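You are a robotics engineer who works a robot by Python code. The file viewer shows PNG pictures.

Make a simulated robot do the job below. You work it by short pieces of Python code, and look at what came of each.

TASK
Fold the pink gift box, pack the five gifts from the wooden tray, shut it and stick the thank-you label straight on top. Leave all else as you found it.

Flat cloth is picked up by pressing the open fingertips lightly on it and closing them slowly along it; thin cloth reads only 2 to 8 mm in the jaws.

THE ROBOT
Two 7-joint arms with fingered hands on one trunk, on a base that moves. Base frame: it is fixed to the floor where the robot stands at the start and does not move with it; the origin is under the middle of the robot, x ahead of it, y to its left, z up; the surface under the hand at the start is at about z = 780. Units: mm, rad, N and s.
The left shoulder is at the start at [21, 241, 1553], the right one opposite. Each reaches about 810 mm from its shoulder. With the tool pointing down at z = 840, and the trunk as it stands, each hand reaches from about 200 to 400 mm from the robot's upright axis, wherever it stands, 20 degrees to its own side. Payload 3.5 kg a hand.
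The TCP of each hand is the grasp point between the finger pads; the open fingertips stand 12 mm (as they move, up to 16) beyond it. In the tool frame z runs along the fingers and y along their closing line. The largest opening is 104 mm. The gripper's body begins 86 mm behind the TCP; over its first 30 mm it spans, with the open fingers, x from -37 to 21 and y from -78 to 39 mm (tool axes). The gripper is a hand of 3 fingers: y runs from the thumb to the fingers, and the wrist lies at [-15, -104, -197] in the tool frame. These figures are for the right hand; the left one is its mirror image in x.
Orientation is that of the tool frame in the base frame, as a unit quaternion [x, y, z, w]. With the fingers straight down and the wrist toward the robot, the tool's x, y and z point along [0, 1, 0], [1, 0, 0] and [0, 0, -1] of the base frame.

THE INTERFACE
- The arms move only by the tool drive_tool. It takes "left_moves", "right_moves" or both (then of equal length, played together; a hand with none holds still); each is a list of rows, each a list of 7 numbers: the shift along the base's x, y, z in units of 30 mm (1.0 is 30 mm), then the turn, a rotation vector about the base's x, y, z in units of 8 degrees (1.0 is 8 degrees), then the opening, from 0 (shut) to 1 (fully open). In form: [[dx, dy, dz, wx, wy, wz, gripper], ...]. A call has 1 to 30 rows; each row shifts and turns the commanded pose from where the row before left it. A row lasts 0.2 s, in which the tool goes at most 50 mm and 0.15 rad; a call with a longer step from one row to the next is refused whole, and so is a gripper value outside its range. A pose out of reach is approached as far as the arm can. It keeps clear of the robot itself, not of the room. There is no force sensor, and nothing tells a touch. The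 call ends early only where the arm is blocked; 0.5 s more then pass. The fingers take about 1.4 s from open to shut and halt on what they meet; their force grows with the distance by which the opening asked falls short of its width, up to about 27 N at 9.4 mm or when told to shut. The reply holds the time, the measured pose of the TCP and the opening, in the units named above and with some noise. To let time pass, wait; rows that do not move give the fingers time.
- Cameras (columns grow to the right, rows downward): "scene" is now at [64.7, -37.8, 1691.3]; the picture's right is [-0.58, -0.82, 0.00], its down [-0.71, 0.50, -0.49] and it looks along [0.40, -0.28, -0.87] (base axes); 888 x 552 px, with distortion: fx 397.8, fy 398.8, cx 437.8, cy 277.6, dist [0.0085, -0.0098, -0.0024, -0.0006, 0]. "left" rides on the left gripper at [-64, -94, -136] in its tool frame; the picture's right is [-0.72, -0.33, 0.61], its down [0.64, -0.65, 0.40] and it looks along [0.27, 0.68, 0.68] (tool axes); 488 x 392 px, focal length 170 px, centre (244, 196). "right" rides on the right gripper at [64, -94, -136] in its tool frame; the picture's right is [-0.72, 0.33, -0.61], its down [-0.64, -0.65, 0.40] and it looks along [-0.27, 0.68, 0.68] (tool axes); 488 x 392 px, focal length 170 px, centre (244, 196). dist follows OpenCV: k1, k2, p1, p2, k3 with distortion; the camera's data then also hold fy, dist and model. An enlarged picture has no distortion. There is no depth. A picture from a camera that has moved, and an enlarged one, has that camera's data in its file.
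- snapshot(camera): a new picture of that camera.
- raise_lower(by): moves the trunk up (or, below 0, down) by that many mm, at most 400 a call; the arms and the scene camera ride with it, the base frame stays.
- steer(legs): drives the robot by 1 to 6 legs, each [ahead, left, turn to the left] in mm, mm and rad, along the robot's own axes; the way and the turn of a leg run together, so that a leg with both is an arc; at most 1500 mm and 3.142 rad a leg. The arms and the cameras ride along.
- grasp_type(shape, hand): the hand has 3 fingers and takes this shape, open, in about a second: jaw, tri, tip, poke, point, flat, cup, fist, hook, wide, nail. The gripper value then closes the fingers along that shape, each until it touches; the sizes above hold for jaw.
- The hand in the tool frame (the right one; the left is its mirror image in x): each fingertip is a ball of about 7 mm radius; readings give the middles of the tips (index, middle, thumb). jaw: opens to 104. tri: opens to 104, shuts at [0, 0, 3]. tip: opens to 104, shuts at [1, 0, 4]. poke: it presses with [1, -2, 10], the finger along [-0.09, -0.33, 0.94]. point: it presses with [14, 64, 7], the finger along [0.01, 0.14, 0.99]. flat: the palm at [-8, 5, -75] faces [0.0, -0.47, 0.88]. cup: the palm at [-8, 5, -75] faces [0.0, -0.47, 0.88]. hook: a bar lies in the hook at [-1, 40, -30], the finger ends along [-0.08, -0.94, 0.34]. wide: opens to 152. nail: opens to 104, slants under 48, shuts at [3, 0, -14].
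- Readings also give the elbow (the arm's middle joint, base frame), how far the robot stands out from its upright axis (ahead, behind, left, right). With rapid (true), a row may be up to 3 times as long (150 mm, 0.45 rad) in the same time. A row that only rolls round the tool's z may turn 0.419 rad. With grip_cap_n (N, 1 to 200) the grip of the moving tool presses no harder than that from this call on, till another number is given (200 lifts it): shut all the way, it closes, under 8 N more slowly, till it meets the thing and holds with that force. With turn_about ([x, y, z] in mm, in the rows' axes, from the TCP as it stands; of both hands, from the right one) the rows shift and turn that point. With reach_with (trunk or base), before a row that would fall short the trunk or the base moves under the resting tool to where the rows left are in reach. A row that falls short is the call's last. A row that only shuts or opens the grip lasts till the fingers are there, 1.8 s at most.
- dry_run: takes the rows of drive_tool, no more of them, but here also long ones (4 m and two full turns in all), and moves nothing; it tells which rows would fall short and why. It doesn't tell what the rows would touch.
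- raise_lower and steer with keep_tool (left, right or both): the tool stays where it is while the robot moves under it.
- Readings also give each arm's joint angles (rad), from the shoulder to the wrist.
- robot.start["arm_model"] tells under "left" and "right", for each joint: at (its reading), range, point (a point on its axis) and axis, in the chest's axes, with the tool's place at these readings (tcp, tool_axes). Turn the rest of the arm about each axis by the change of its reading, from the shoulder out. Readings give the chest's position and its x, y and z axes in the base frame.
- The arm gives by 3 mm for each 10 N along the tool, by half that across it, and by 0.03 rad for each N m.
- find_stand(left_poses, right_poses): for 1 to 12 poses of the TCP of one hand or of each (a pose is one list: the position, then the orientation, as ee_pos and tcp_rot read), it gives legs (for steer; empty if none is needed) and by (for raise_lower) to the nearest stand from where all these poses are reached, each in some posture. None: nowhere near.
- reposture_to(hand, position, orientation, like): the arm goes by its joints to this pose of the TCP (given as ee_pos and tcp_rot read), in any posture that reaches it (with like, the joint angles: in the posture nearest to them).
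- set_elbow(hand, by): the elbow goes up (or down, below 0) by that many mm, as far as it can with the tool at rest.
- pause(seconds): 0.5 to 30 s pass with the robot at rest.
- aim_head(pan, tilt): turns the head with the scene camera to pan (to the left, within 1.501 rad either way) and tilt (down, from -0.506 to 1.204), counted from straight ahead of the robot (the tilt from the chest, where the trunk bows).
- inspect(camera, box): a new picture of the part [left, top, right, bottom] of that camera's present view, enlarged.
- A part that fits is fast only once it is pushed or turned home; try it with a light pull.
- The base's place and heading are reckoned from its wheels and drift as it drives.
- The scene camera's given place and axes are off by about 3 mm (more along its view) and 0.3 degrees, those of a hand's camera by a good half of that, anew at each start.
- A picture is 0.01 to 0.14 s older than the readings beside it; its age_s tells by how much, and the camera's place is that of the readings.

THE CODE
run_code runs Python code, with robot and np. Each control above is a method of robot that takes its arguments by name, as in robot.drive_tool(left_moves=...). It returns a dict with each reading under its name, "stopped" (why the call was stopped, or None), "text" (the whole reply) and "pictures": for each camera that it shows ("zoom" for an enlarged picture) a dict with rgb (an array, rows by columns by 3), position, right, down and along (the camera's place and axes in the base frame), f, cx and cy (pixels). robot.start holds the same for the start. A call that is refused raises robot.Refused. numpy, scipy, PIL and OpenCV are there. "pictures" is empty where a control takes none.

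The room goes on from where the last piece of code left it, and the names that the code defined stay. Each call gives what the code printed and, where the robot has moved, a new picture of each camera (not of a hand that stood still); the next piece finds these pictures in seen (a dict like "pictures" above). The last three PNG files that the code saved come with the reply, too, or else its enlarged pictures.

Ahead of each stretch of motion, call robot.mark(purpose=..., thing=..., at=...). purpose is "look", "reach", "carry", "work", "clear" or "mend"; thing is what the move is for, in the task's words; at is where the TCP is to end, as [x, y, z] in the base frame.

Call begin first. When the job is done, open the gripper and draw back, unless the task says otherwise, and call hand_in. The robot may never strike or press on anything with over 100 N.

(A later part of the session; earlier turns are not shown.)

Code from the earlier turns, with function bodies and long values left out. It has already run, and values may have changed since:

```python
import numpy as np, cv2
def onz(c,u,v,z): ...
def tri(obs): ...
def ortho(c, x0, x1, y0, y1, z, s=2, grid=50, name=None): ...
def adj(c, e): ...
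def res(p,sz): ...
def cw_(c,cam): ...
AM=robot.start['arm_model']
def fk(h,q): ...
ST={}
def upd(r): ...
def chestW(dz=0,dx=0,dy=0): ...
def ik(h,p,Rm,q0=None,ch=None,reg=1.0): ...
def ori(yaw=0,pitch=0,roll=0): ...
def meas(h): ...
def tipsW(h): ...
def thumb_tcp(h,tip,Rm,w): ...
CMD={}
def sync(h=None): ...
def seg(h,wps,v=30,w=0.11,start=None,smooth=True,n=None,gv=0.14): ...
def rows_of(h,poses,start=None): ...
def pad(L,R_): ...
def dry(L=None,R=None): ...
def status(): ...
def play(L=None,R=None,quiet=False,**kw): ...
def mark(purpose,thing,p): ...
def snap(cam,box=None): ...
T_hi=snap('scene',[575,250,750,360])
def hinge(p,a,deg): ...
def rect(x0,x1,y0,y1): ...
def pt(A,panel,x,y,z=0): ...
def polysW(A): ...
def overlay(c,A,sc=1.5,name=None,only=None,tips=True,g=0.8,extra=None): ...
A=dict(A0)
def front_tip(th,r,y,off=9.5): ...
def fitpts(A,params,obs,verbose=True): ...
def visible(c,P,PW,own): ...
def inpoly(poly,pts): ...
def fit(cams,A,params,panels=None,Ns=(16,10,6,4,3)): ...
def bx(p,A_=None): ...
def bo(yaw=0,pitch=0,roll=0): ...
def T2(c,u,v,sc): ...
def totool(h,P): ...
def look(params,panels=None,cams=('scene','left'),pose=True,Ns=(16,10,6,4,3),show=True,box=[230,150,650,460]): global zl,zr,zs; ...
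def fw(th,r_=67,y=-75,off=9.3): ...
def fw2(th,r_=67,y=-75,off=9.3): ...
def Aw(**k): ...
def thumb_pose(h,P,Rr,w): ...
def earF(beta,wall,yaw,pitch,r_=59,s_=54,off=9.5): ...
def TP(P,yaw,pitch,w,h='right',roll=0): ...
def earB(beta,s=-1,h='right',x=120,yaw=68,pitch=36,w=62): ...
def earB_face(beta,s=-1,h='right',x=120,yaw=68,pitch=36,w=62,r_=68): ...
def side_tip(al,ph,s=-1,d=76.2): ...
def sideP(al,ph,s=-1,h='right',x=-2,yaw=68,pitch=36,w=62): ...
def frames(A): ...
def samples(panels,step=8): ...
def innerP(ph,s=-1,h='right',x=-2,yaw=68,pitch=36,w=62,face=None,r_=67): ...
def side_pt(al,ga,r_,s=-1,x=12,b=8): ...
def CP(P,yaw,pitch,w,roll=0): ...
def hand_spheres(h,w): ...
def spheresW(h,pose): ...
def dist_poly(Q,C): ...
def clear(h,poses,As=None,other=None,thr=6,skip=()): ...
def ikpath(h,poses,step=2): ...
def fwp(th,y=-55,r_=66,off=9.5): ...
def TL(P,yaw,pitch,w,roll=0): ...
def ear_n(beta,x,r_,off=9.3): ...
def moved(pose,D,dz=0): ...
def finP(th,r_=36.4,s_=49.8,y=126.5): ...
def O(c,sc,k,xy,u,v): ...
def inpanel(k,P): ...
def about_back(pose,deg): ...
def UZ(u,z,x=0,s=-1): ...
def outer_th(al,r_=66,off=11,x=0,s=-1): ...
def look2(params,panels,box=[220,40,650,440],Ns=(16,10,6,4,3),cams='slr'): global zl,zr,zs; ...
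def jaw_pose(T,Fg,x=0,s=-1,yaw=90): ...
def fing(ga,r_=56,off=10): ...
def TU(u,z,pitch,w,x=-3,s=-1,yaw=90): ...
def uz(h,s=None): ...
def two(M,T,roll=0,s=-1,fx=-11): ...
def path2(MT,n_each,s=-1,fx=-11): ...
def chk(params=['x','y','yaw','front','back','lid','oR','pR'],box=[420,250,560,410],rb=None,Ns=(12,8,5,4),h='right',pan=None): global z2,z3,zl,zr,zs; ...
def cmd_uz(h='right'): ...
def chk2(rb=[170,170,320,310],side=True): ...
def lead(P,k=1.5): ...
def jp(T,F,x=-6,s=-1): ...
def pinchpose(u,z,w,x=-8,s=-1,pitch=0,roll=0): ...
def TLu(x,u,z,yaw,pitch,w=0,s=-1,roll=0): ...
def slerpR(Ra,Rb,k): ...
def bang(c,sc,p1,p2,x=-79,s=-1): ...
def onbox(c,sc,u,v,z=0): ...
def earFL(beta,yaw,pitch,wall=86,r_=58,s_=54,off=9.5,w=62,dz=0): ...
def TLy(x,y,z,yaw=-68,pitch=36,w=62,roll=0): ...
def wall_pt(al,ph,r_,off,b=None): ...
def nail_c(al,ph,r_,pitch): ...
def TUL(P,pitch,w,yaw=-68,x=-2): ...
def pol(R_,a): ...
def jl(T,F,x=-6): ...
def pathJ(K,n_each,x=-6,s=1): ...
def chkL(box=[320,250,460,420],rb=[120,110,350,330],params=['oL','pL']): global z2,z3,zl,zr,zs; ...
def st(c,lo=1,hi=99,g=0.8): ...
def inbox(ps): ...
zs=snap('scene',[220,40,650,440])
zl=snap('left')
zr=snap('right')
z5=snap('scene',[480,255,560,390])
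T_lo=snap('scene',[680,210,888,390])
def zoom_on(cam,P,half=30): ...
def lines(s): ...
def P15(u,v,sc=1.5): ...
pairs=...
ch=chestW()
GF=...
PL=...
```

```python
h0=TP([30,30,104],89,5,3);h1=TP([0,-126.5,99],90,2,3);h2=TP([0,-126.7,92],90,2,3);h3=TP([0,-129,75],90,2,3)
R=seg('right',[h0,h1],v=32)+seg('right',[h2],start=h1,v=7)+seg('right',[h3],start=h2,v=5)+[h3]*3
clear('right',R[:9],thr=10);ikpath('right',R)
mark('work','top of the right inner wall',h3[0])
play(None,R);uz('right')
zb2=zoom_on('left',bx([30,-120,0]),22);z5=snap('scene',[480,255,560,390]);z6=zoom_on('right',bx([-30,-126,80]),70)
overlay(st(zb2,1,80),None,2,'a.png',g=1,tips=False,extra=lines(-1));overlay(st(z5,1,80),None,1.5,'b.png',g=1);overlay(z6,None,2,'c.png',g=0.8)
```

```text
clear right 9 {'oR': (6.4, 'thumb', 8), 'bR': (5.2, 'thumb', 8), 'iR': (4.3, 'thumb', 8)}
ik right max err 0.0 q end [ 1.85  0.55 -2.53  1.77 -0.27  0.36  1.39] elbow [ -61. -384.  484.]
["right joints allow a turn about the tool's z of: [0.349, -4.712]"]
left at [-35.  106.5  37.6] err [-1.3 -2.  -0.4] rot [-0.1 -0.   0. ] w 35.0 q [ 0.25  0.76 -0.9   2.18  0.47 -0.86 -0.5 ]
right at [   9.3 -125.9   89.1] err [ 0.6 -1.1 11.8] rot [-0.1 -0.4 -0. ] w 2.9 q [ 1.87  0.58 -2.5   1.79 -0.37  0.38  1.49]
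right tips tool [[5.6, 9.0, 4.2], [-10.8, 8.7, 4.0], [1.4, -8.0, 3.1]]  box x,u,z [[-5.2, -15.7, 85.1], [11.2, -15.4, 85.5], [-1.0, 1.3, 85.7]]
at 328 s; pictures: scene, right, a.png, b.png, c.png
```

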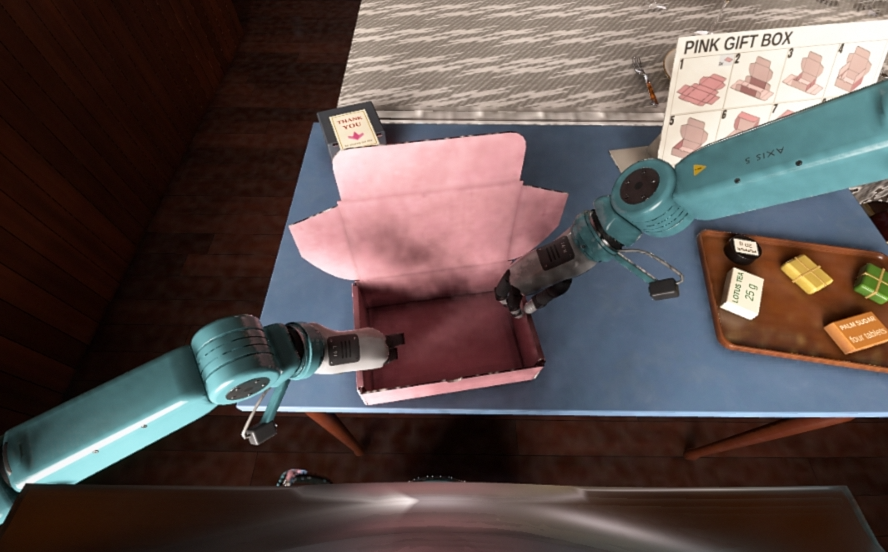

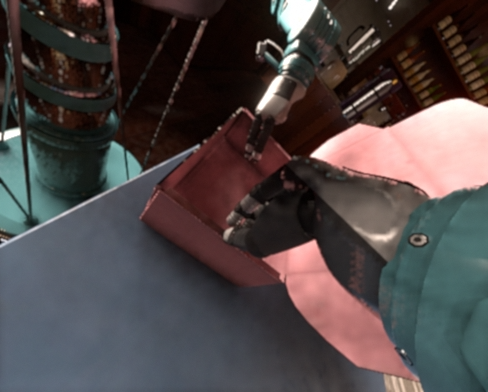

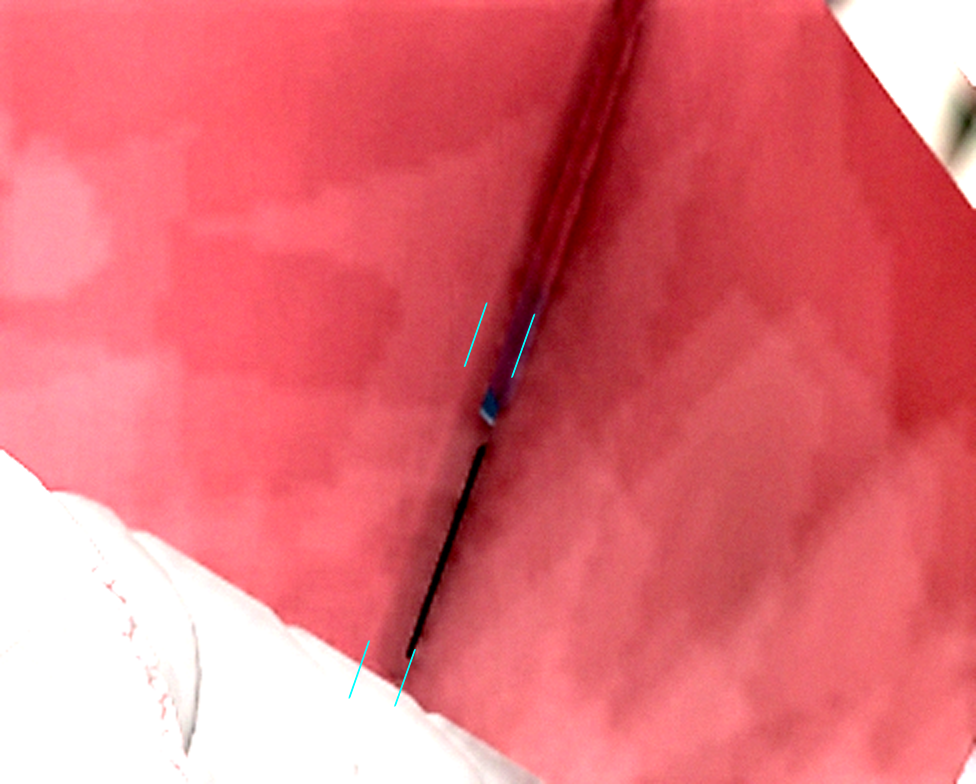

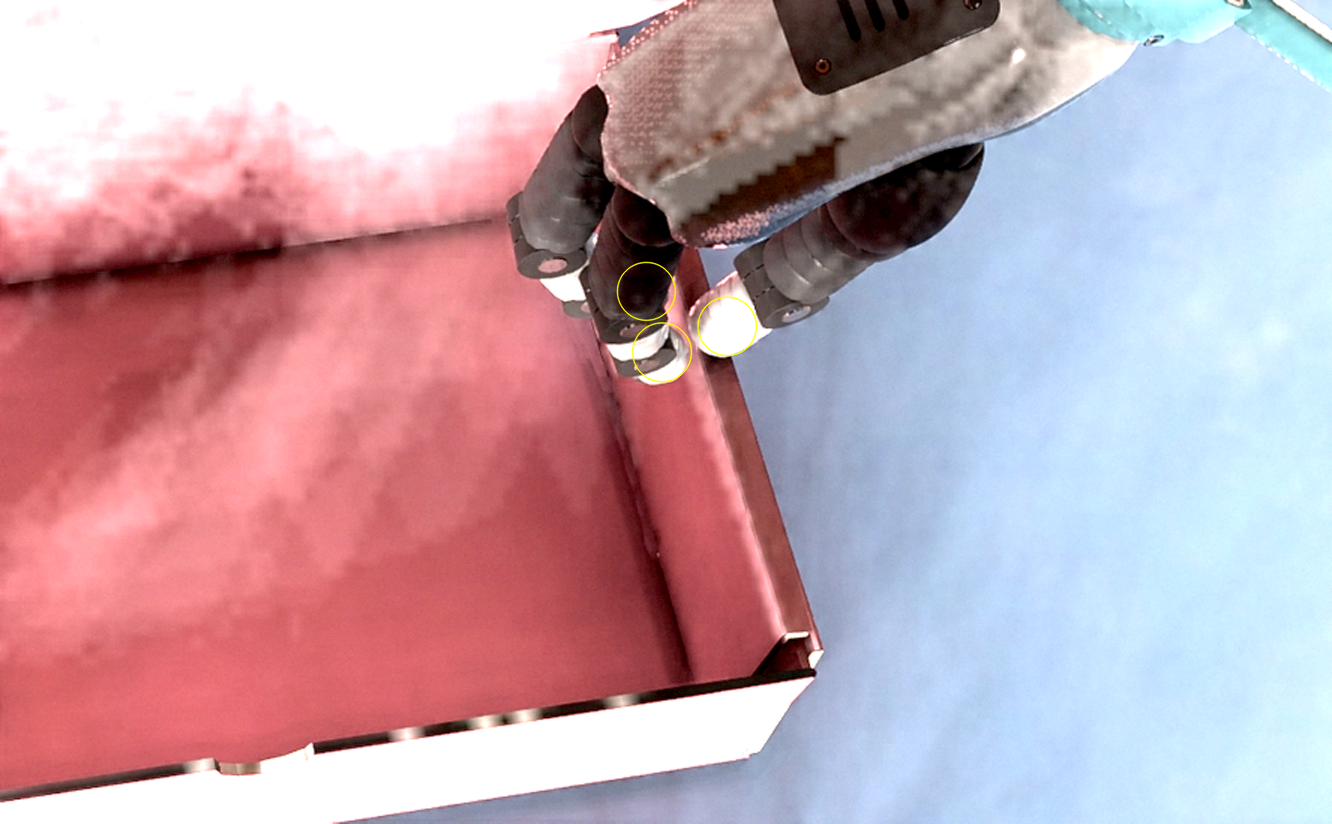

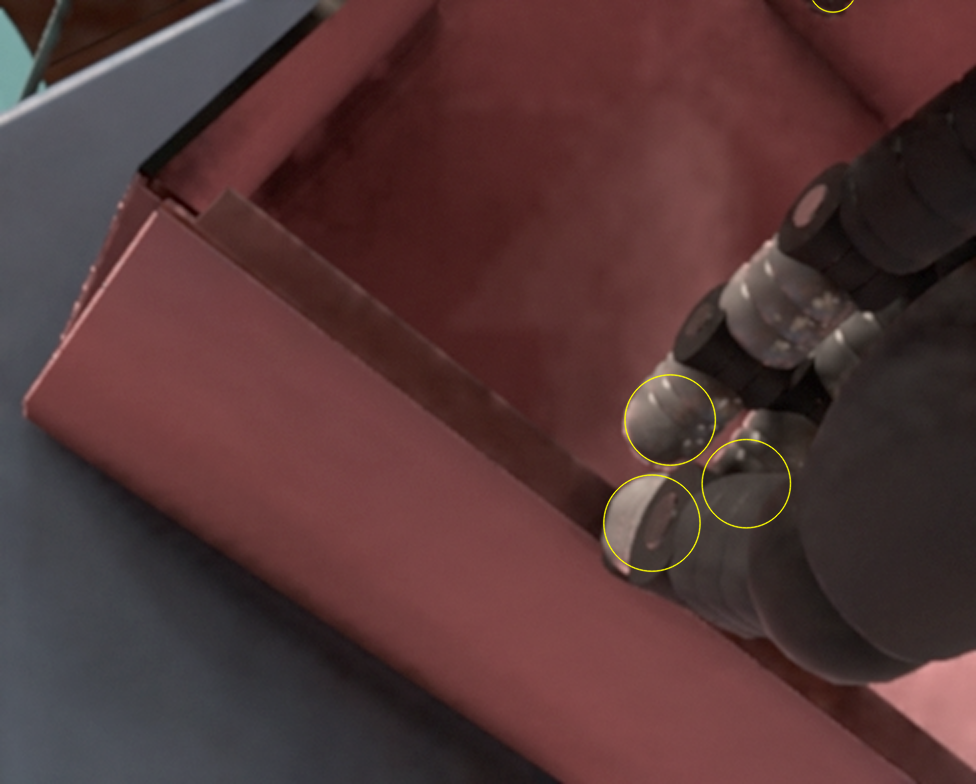

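```python
k1=TP([0,-127,94],90,6,3);k2=TP([0,-122,95],90,8,3);k3=TP([0,-122,90],90,8,3);k4=TP([0,-123,73],90,8,3)
R=seg('right',[k1],v=10)+seg('right',[k2,k3],start=k1,v=5)+seg('right',[k4],start=k3,v=5)+[k4]*3
mark('work','top of the right inner wall',k4[0])
play(None,R);uz('right')
zb2=zoom_on('left',bx([30,-120,0]),22);z5=snap('scene',[480,255,560,390]);z6=zoom_on('right',bx([-30,-126,80]),70)
overlay(st(zb2,1,80),None,2,'a.png',g=1,tips=False,extra=lines(-1));overlay(st(z5,1,80),None,1.5,'b.png',g=1);overlay(z6,None,2,'c.png',g=0.8)
```

```text
["right joints allow a turn about the tool's z of: [3.316, -4.538]"]
left at [-35.3 106.3  37.8] err [-1.7 -2.2 -0.2] rot [-0.  -0.1  0.1] w 35.0 q [ 0.25  0.76 -0.9   2.19  0.47 -0.87 -0.5 ]
right at [  10.5 -120.9   92. ] err [ 2.6 -1.6 15.8] rot [-0.1 -0.4 -0.3] w 0.8 q [ 1.76  0.68 -2.37  1.77 -0.42  0.46  1.46]
right tips tool [[5.6, 9.0, 4.2], [-10.8, 8.7, 4.0], [0.9, -7.6, 3.3]]  box x,u,z [[-3.2, -21.0, 89.0], [13.2, -20.6, 89.3], [1.4, -4.4, 87.7]]
at 331 s; pictures: scene, right, a.png, b.png, c.png
```

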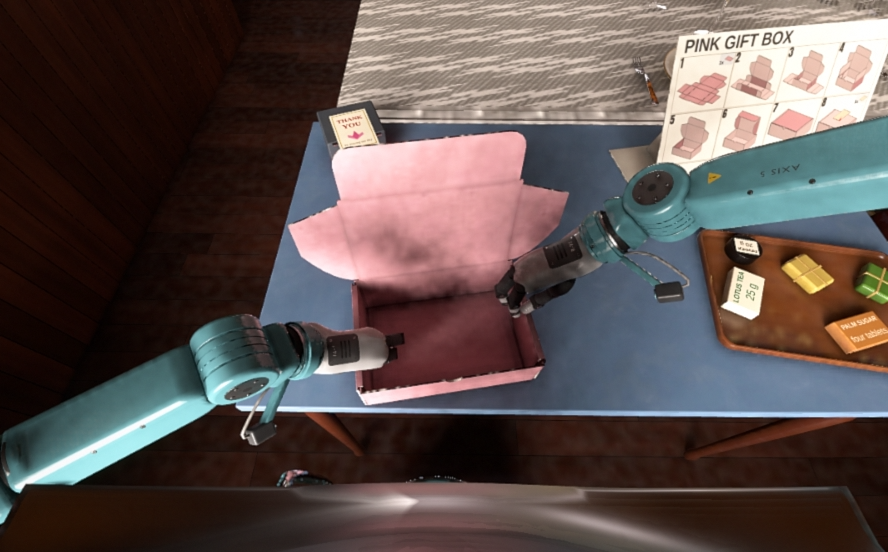

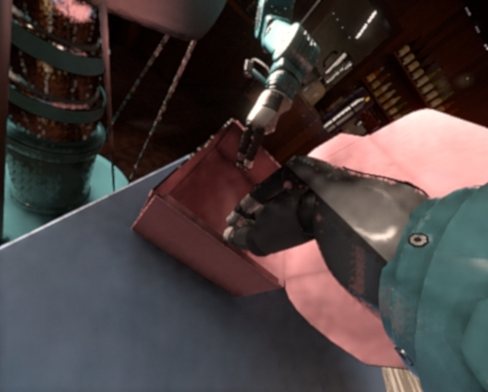

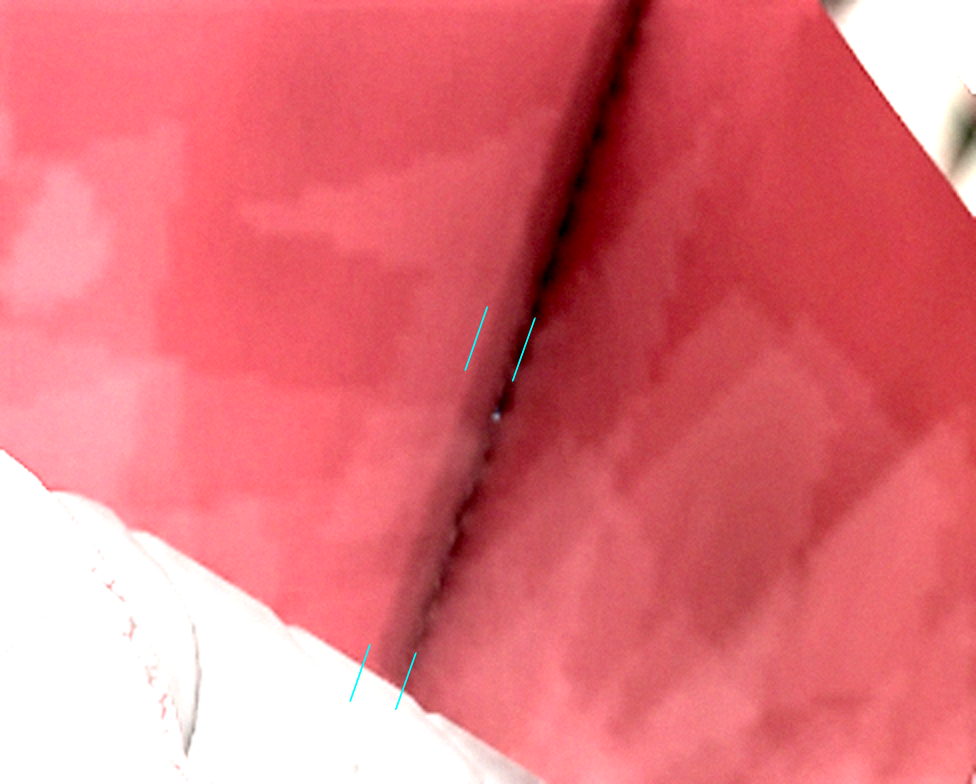

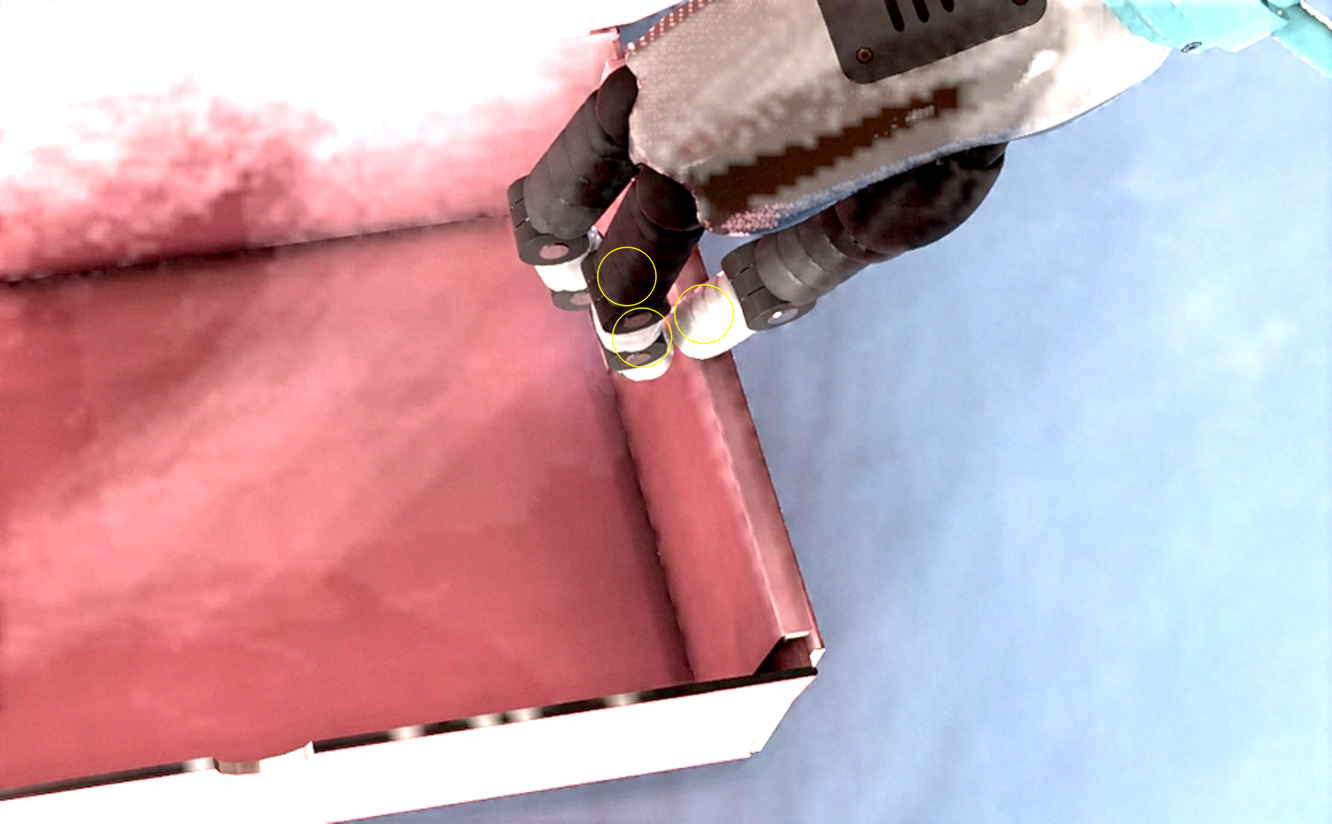

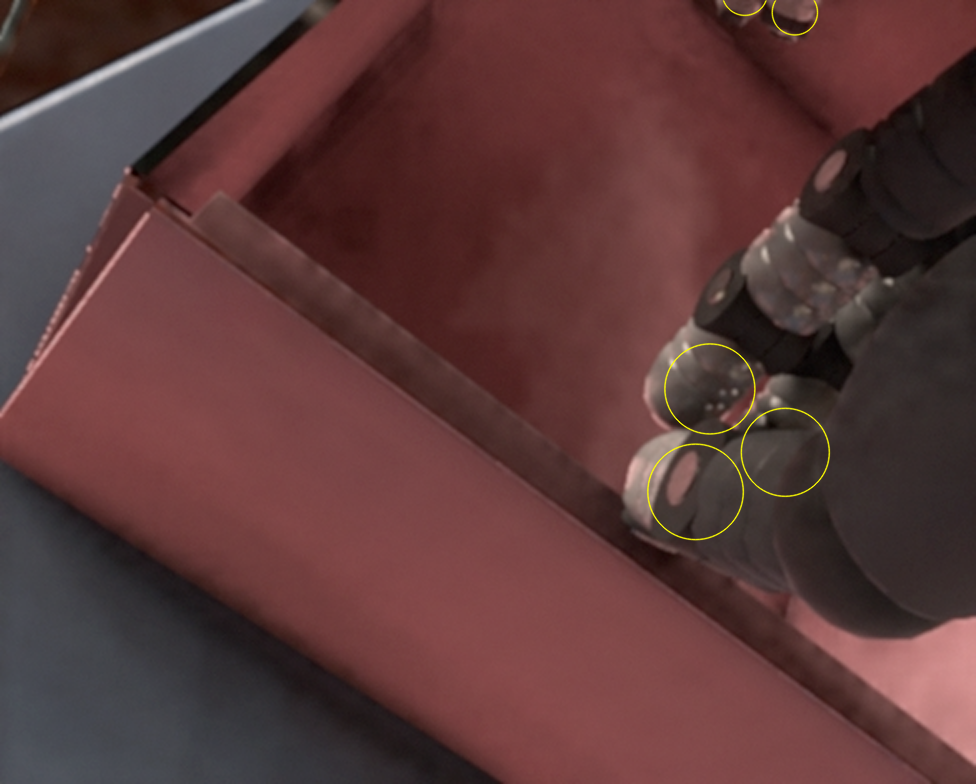

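```python
u1=TP([0,-123,100],90,8,3);u2=(np.array([25,-190,140.]),ori(88,5),0.25)
R=[k4]*5+seg('right',[(u1[0],u1[1],u1[2],14),(u2[0],u2[1],u2[2],30)])
clear('right',R[7:],thr=10)
mark('clear','right side wall of the gift box',u2[0])
play(None,R)
zb2=zoom_on('left',bx([30,-120,0]),22);z5=snap('scene',[480,255,560,390]);z6=snap('scene',[340,260,560,410])
overlay(st(zb2,1,80),None,2,'a.png',g=1,tips=False,extra=lines(-1));overlay(st(z5,1,80),None,1.5,'b.png',g=1);overlay(z6,None,1.5,'c.png',g=0.7)
print(robot.snapshot(camera='scene')['text'][:1500])
```

```text
clear right 3 {}
["right joints allow a turn about the tool's z of: [0.349, -5.585]"]
left at [-32.6 107.2  37.9] err [ 1.1 -1.3 -0.1] rot [0.1 0.  0.1] w 35.0 q [ 0.26  0.77 -0.9   2.2   0.47 -0.88 -0.5 ]
right at [  24.4 -192.   142.1] err [-0.6 -2.   2.1] rot [-0.1 -0.2 -0.1] w 24.5 q [ 1.89  0.97 -2.3   1.88 -0.76  0.57  1.84]
taken
at 334 s; pictures: scene, right, a.png, b.png, c.png
```

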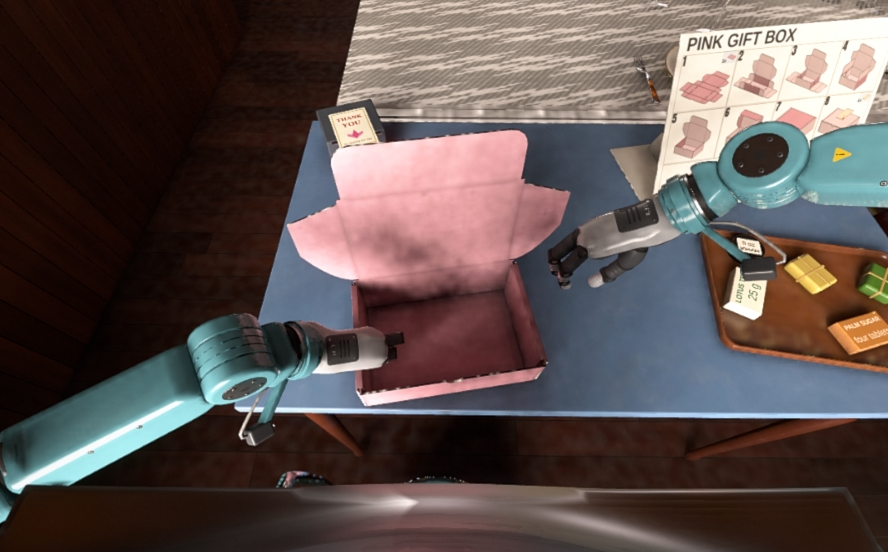

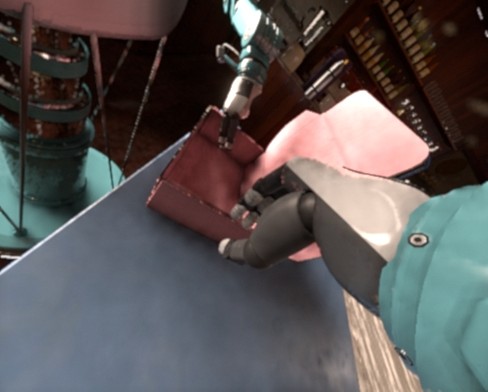

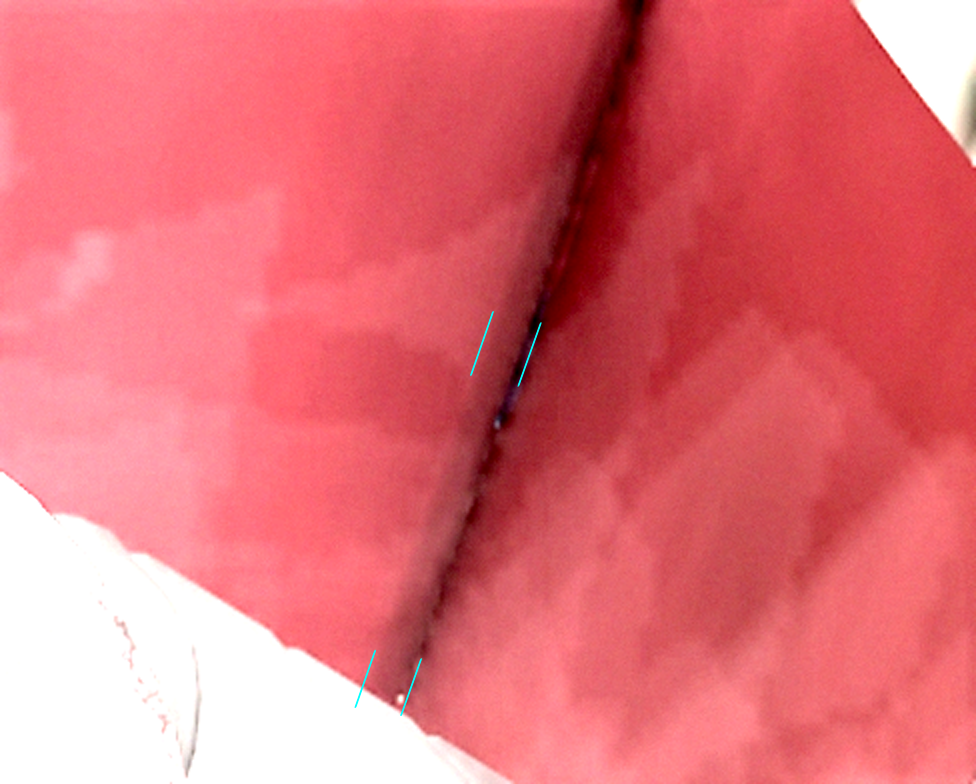

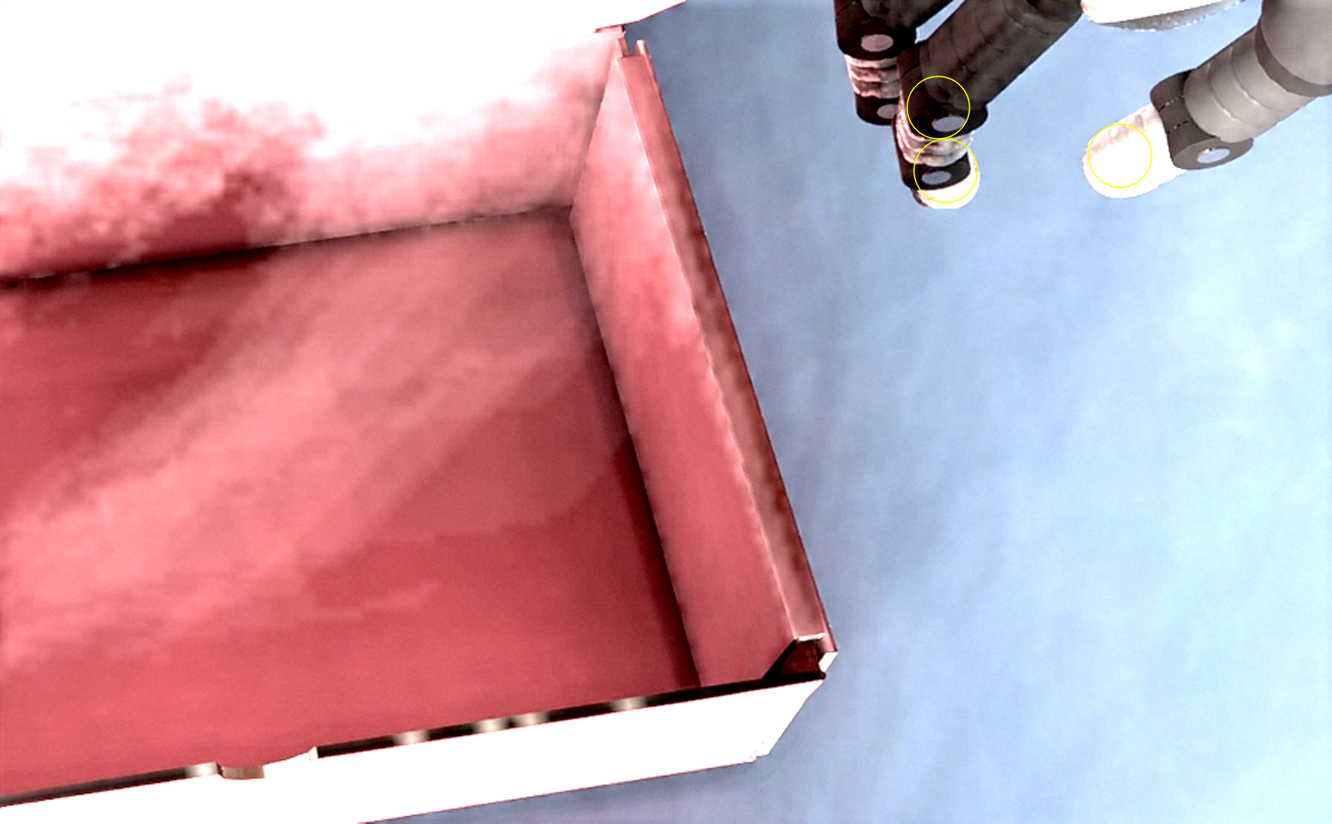

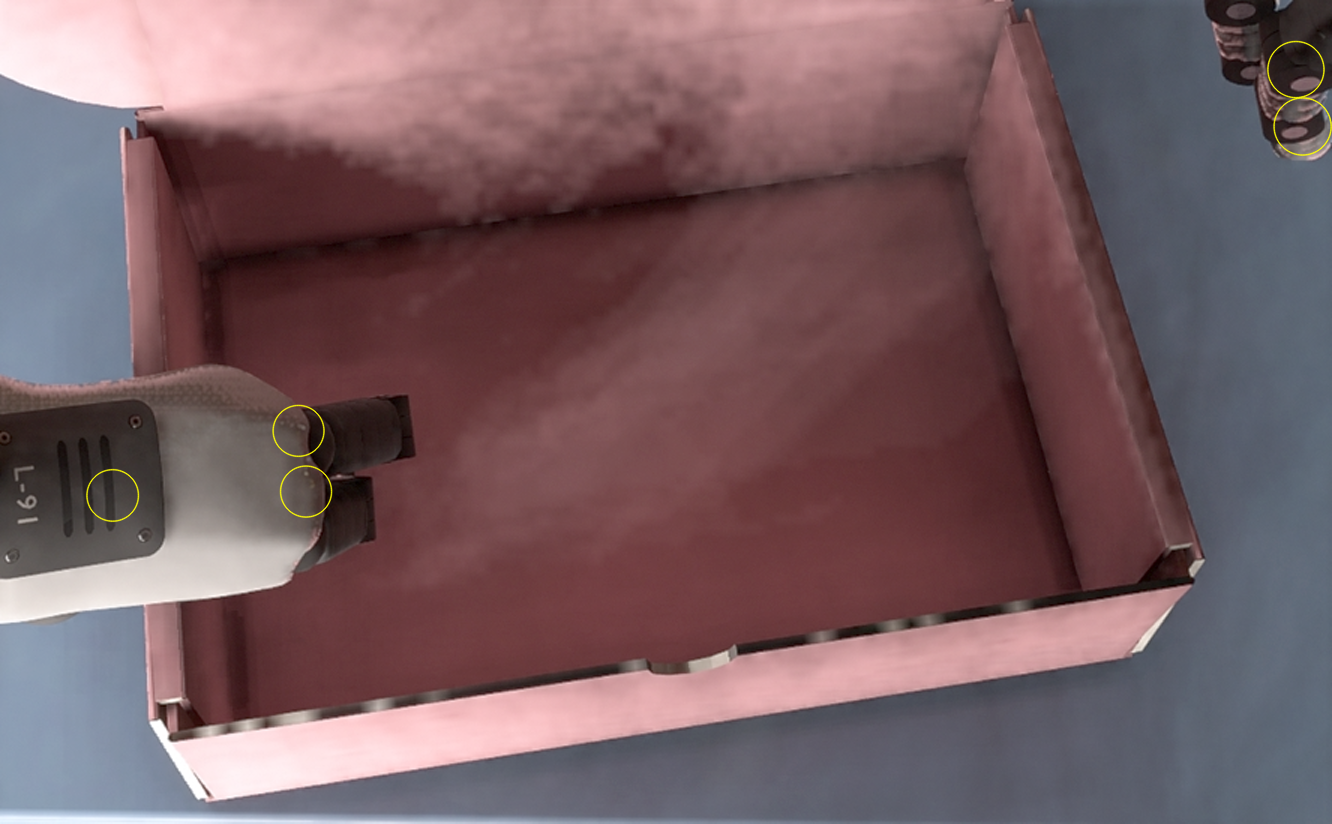

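```python
l1=pinchpose(-6,102,40,x=-25,s=1,roll=20);l2=(np.array([-10,345,150.]),ori(-75,10),0.4)
L=seg('left',[l1,l2],v=34)
clear('left',L,thr=5);dry(L,None)
mark('clear','left side wall of the gift box',l2[0])
play(L,None)
S_before=snap('scene');zs=snap('scene',[220,40,650,440]);zl=snap('left');zr=snap('right')
fit([zs,zl,zr],A,['x','y','yaw','front','back','lid'],['base','front','back','lid','tuck','dL','dR','oR','oL'],Ns=(12,8,5,4))
print(ST['text'] if 'text' in ST else '', {k:v for k,v in ST.items() if 'stands' in k or 'robot' in k})
```

```text
clear left 10 {}
DRY 10 every row is in reach
left fingertips at the last pose, as now bent (base frame): [[249.0, -534.0, 932.0], [248.0, -517.0, 932.0], [197.0, -530.0, 924.0]]
Traceback (most recent call last):
  File "code134", line 6, in <module>
    play(L,None)
    ~~~~^^^^^^^^
  File "code16", line 49, in play
    r=upd(robot.drive_tool(**a,**kw))
          ~~~~~~~~~~~~~~~~^^^^^^^^^^
Refused: row 10 steps farther than a row can; nothing moved
at 334 s; pictures: scene
```

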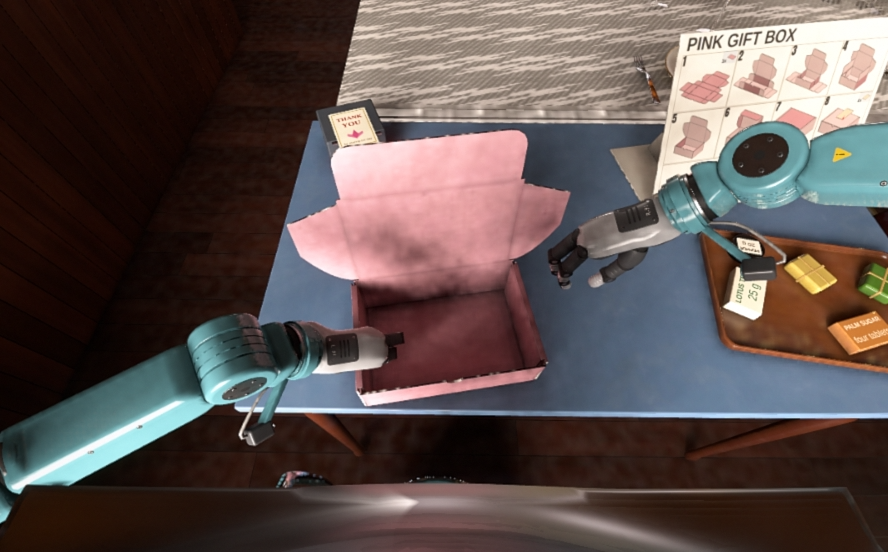

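```python
mark('reach','gifts on the wooden tray',CMD['right'][0]+[0,-120,0])
r=upd(robot.steer(legs=[[0,-120,0]]));print(r['text']);sync();status()
S_after=snap('scene');zs=snap('scene',[160,40,590,440]);zl=snap('left');zr=snap('right')
A_old=dict(A)
fit([zs,zl,zr],A,['x','y','yaw','front','back','lid'],['base','front','back','lid','tuck','dL','dR','oR','oL'],Ns=(16,12,8,5,4))
T2_=snap('scene',[610,200,888,400])
overlay(zs,A,1.5,'a.png');overlay(T2_,None,1.5,'b.png',tips=False)
```

```text
clock: 340.6
left_ee_pos: [566.2, -630.9, 819.0]
left_tcp_rot: [0.72, 0.66, 0.159, -0.146]
left_width: 36.2
left_shape: jaw
left_fingertips: [[-6.2, 26.1, 4.0], [10.4, 25.8, 3.8], [-0.7, -25.7, 2.4]]
left_joint angles: [0.257, 0.768, -0.895, 2.203, 0.471, -0.88, -0.497]
left_elbow: [193.8, -788.2, 1008.1]
right_ee_pos: [870.8, -640.3, 921.9]
right_tcp_rot: [-0.61, 0.791, 0.034, -0.025]
right_width: 24.5
right_shape: jaw
right_fingertips: [[5.6, 20.2, 4.3], [-11.2, 19.5, 4.7], [-1.1, -19.9, 3.0]]
right_joint angles: [1.892, 0.969, -2.302, 1.881, -0.757, 0.567, 1.843]
right_elbow: [1113.7, -861.3, 1258.5]
trunk travel left (down, up): [-334.0, 420.0]
robot x, y, heading: [592.2, -989.7, 1.349]
stands out: [466.0, 240.0, 508.0, 553.0]
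chest position: [601.6, -957.9, 1239.6]
chest axes: [[0.2216, 0.9698, -0.102], [-0.9749, 0.2228, 0.0001], [0.0228, 0.0995, 0.9948]]
head pan, tilt: [0.002, 1.019]
left at [-34.5 -13.8  37. ] err [0. 0. 0.] rot [0. 0. 0.] w 36.2 q [ 0.26  0.77 -0.9   2.2   0.47 -0.88 -0.5 ]
right at [  22.7 -313.1  139.9] err [0. 0. 0.] rot [0. 0. 0.] w 24.5 q [ 1.89  0.97 -2.3   1.88 -0.76  0.57  1.84]
{'x': 0.3, 'y': -14.9, 'yaw': 10.0, 'front': 80.6, 'back': 102.2, 'lid': -24.9} n [131, 71, 211] rms 1.01
at 341 s; pictures: scene, right, left, a.png, b.png
```

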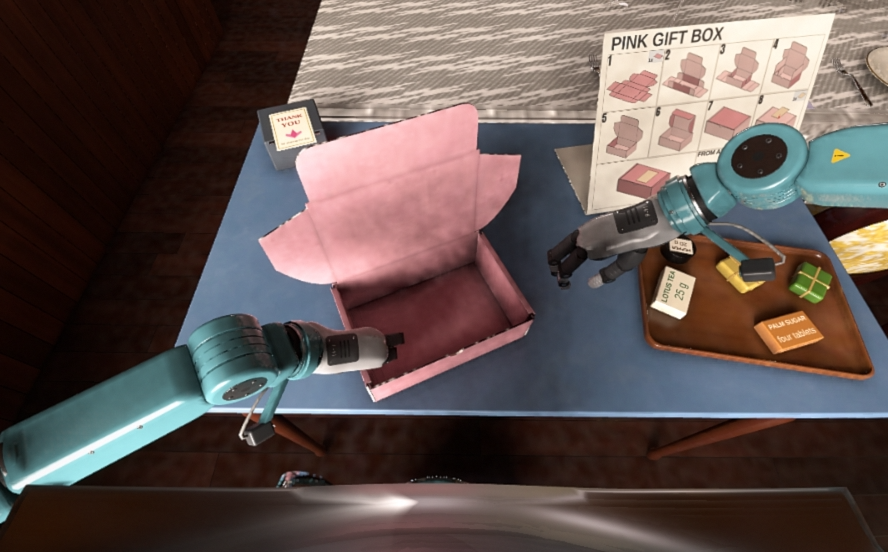

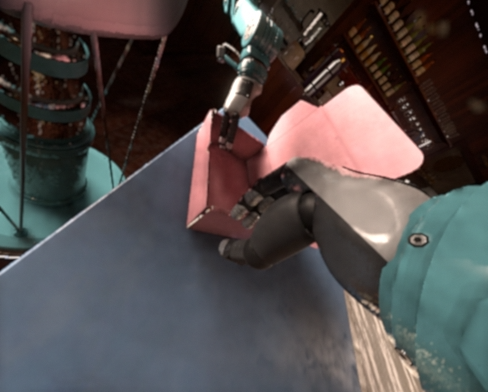

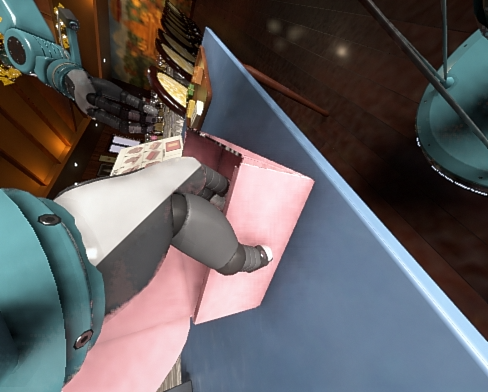

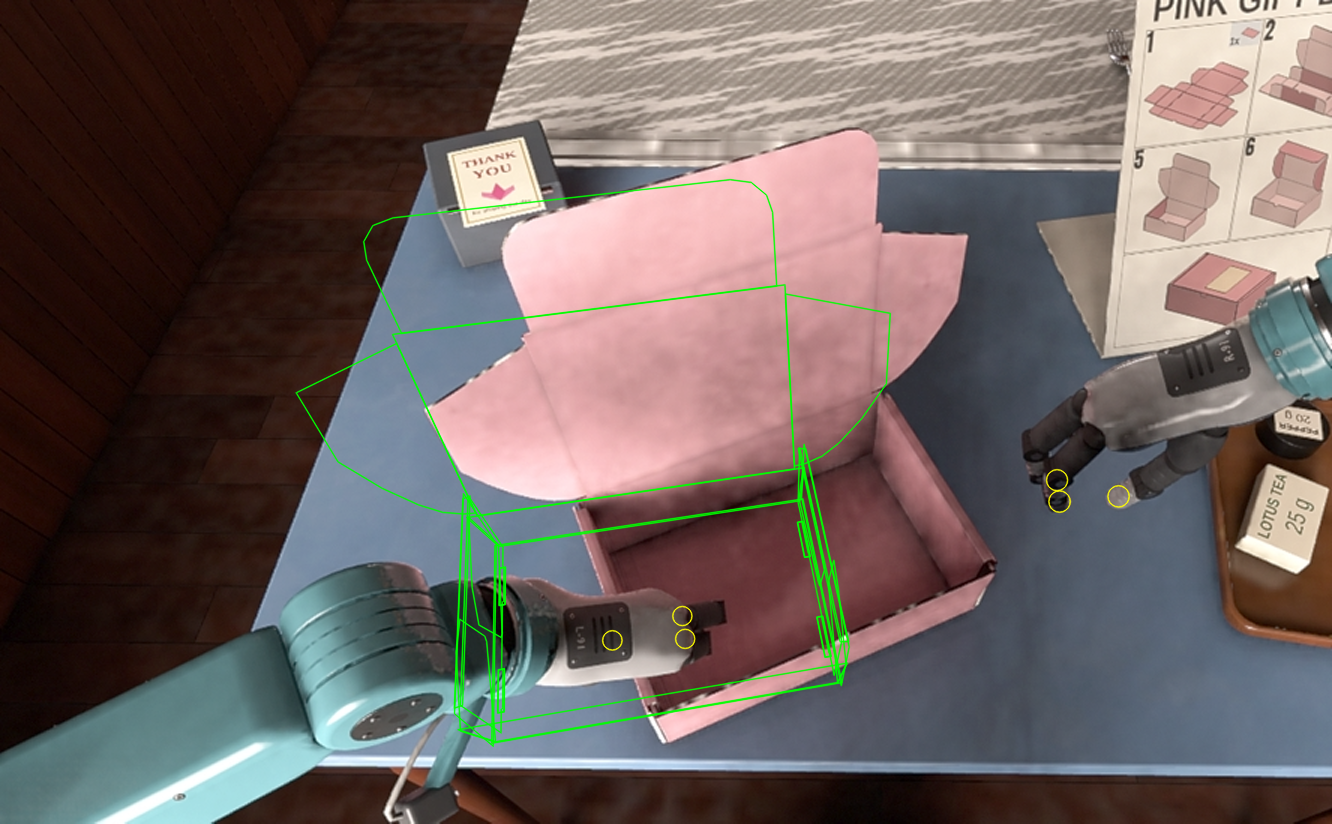

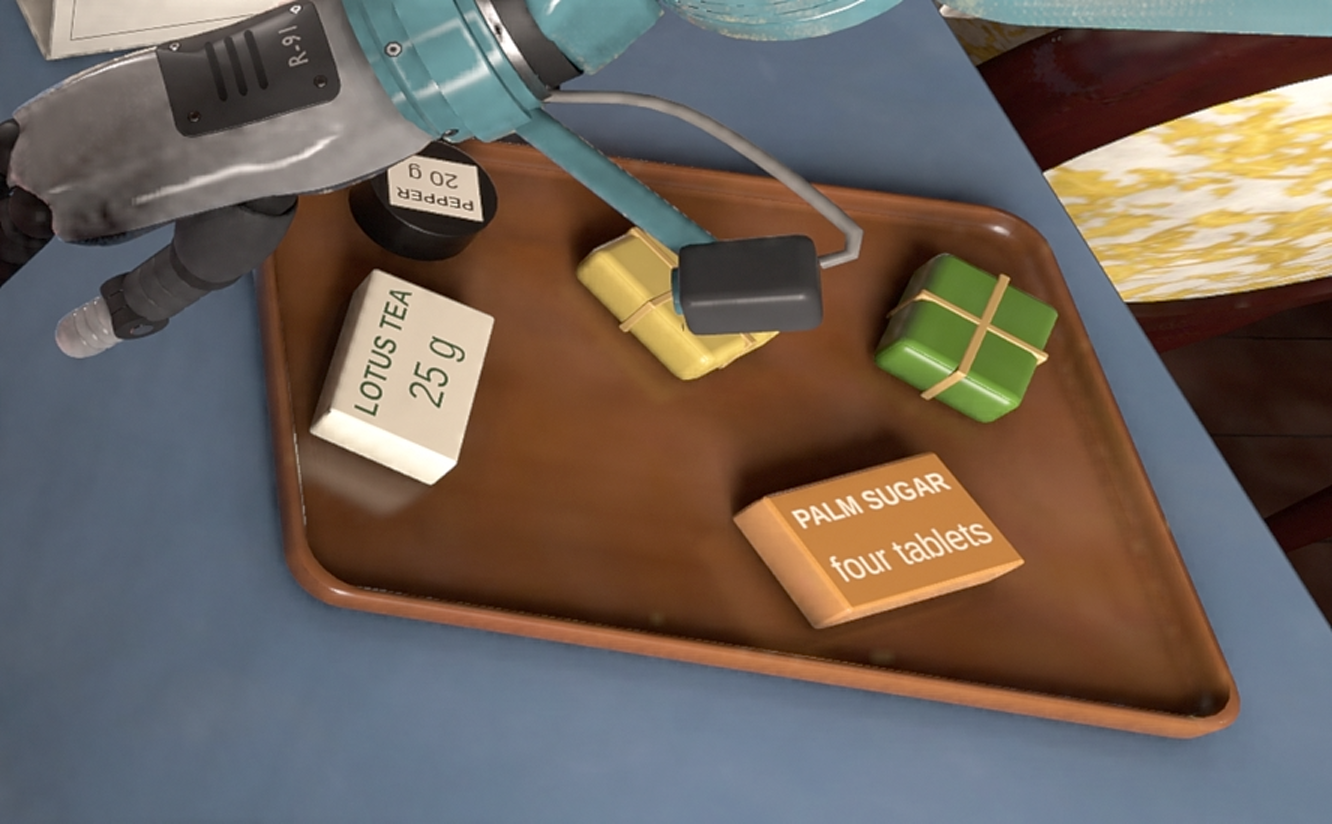

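```python
A.update(A_old)
P1=onz(zs,*P15(664,742),0);P2=onz(zs,*P15(979,606),0);print(P1,P2)
d=(P1-P2)[:2];yaw=np.degrees(np.arctan2(d[1],d[0]))-90;c=(P1+P2)[:2]/2+82*np.array([np.cos(np.radians(yaw)),np.sin(np.radians(yaw))])
A.update(x=c[0],y=c[1],yaw=yaw);print(c,yaw)
fit([zs,zl,zr],A,['x','y','yaw','front','back','lid'],['base','front','back','lid','tuck','dL','dR','oR','oL'],Ns=(12,8,5,4))
uz('left')
z6=snap('scene',[320,220,550,410]);zb2=zoom_on('right',bx([-10,120,0]),30)
overlay(zs,A,1.5,'a.png');overlay(z6,None,1.5,'b.png',g=0.7);overlay(st(zb2,1,80),None,2,'c.png',g=1,tips=False)
```

```text
[-101.23  -26.49    0.  ] [   3.95 -264.85    0.  ]
[  26.38 -112.57] 23.811681169456932
{'x': 23.1, 'y': -109.5, 'yaw': 24.0, 'front': 85.4, 'back': 82.2, 'lid': 2.6} n [348, 206, 298] rms 0.5
left tips tool [[-6.2, 26.1, 4.0], [10.4, 25.8, 3.8], [-0.7, -25.7, 2.4]]  box x,u,z [[-24.9, -41.1, 30.8], [-10.4, -45.0, 37.9], [-6.1, 7.4, 34.5]]
at 341 s; pictures: a.png, b.png, c.png
```

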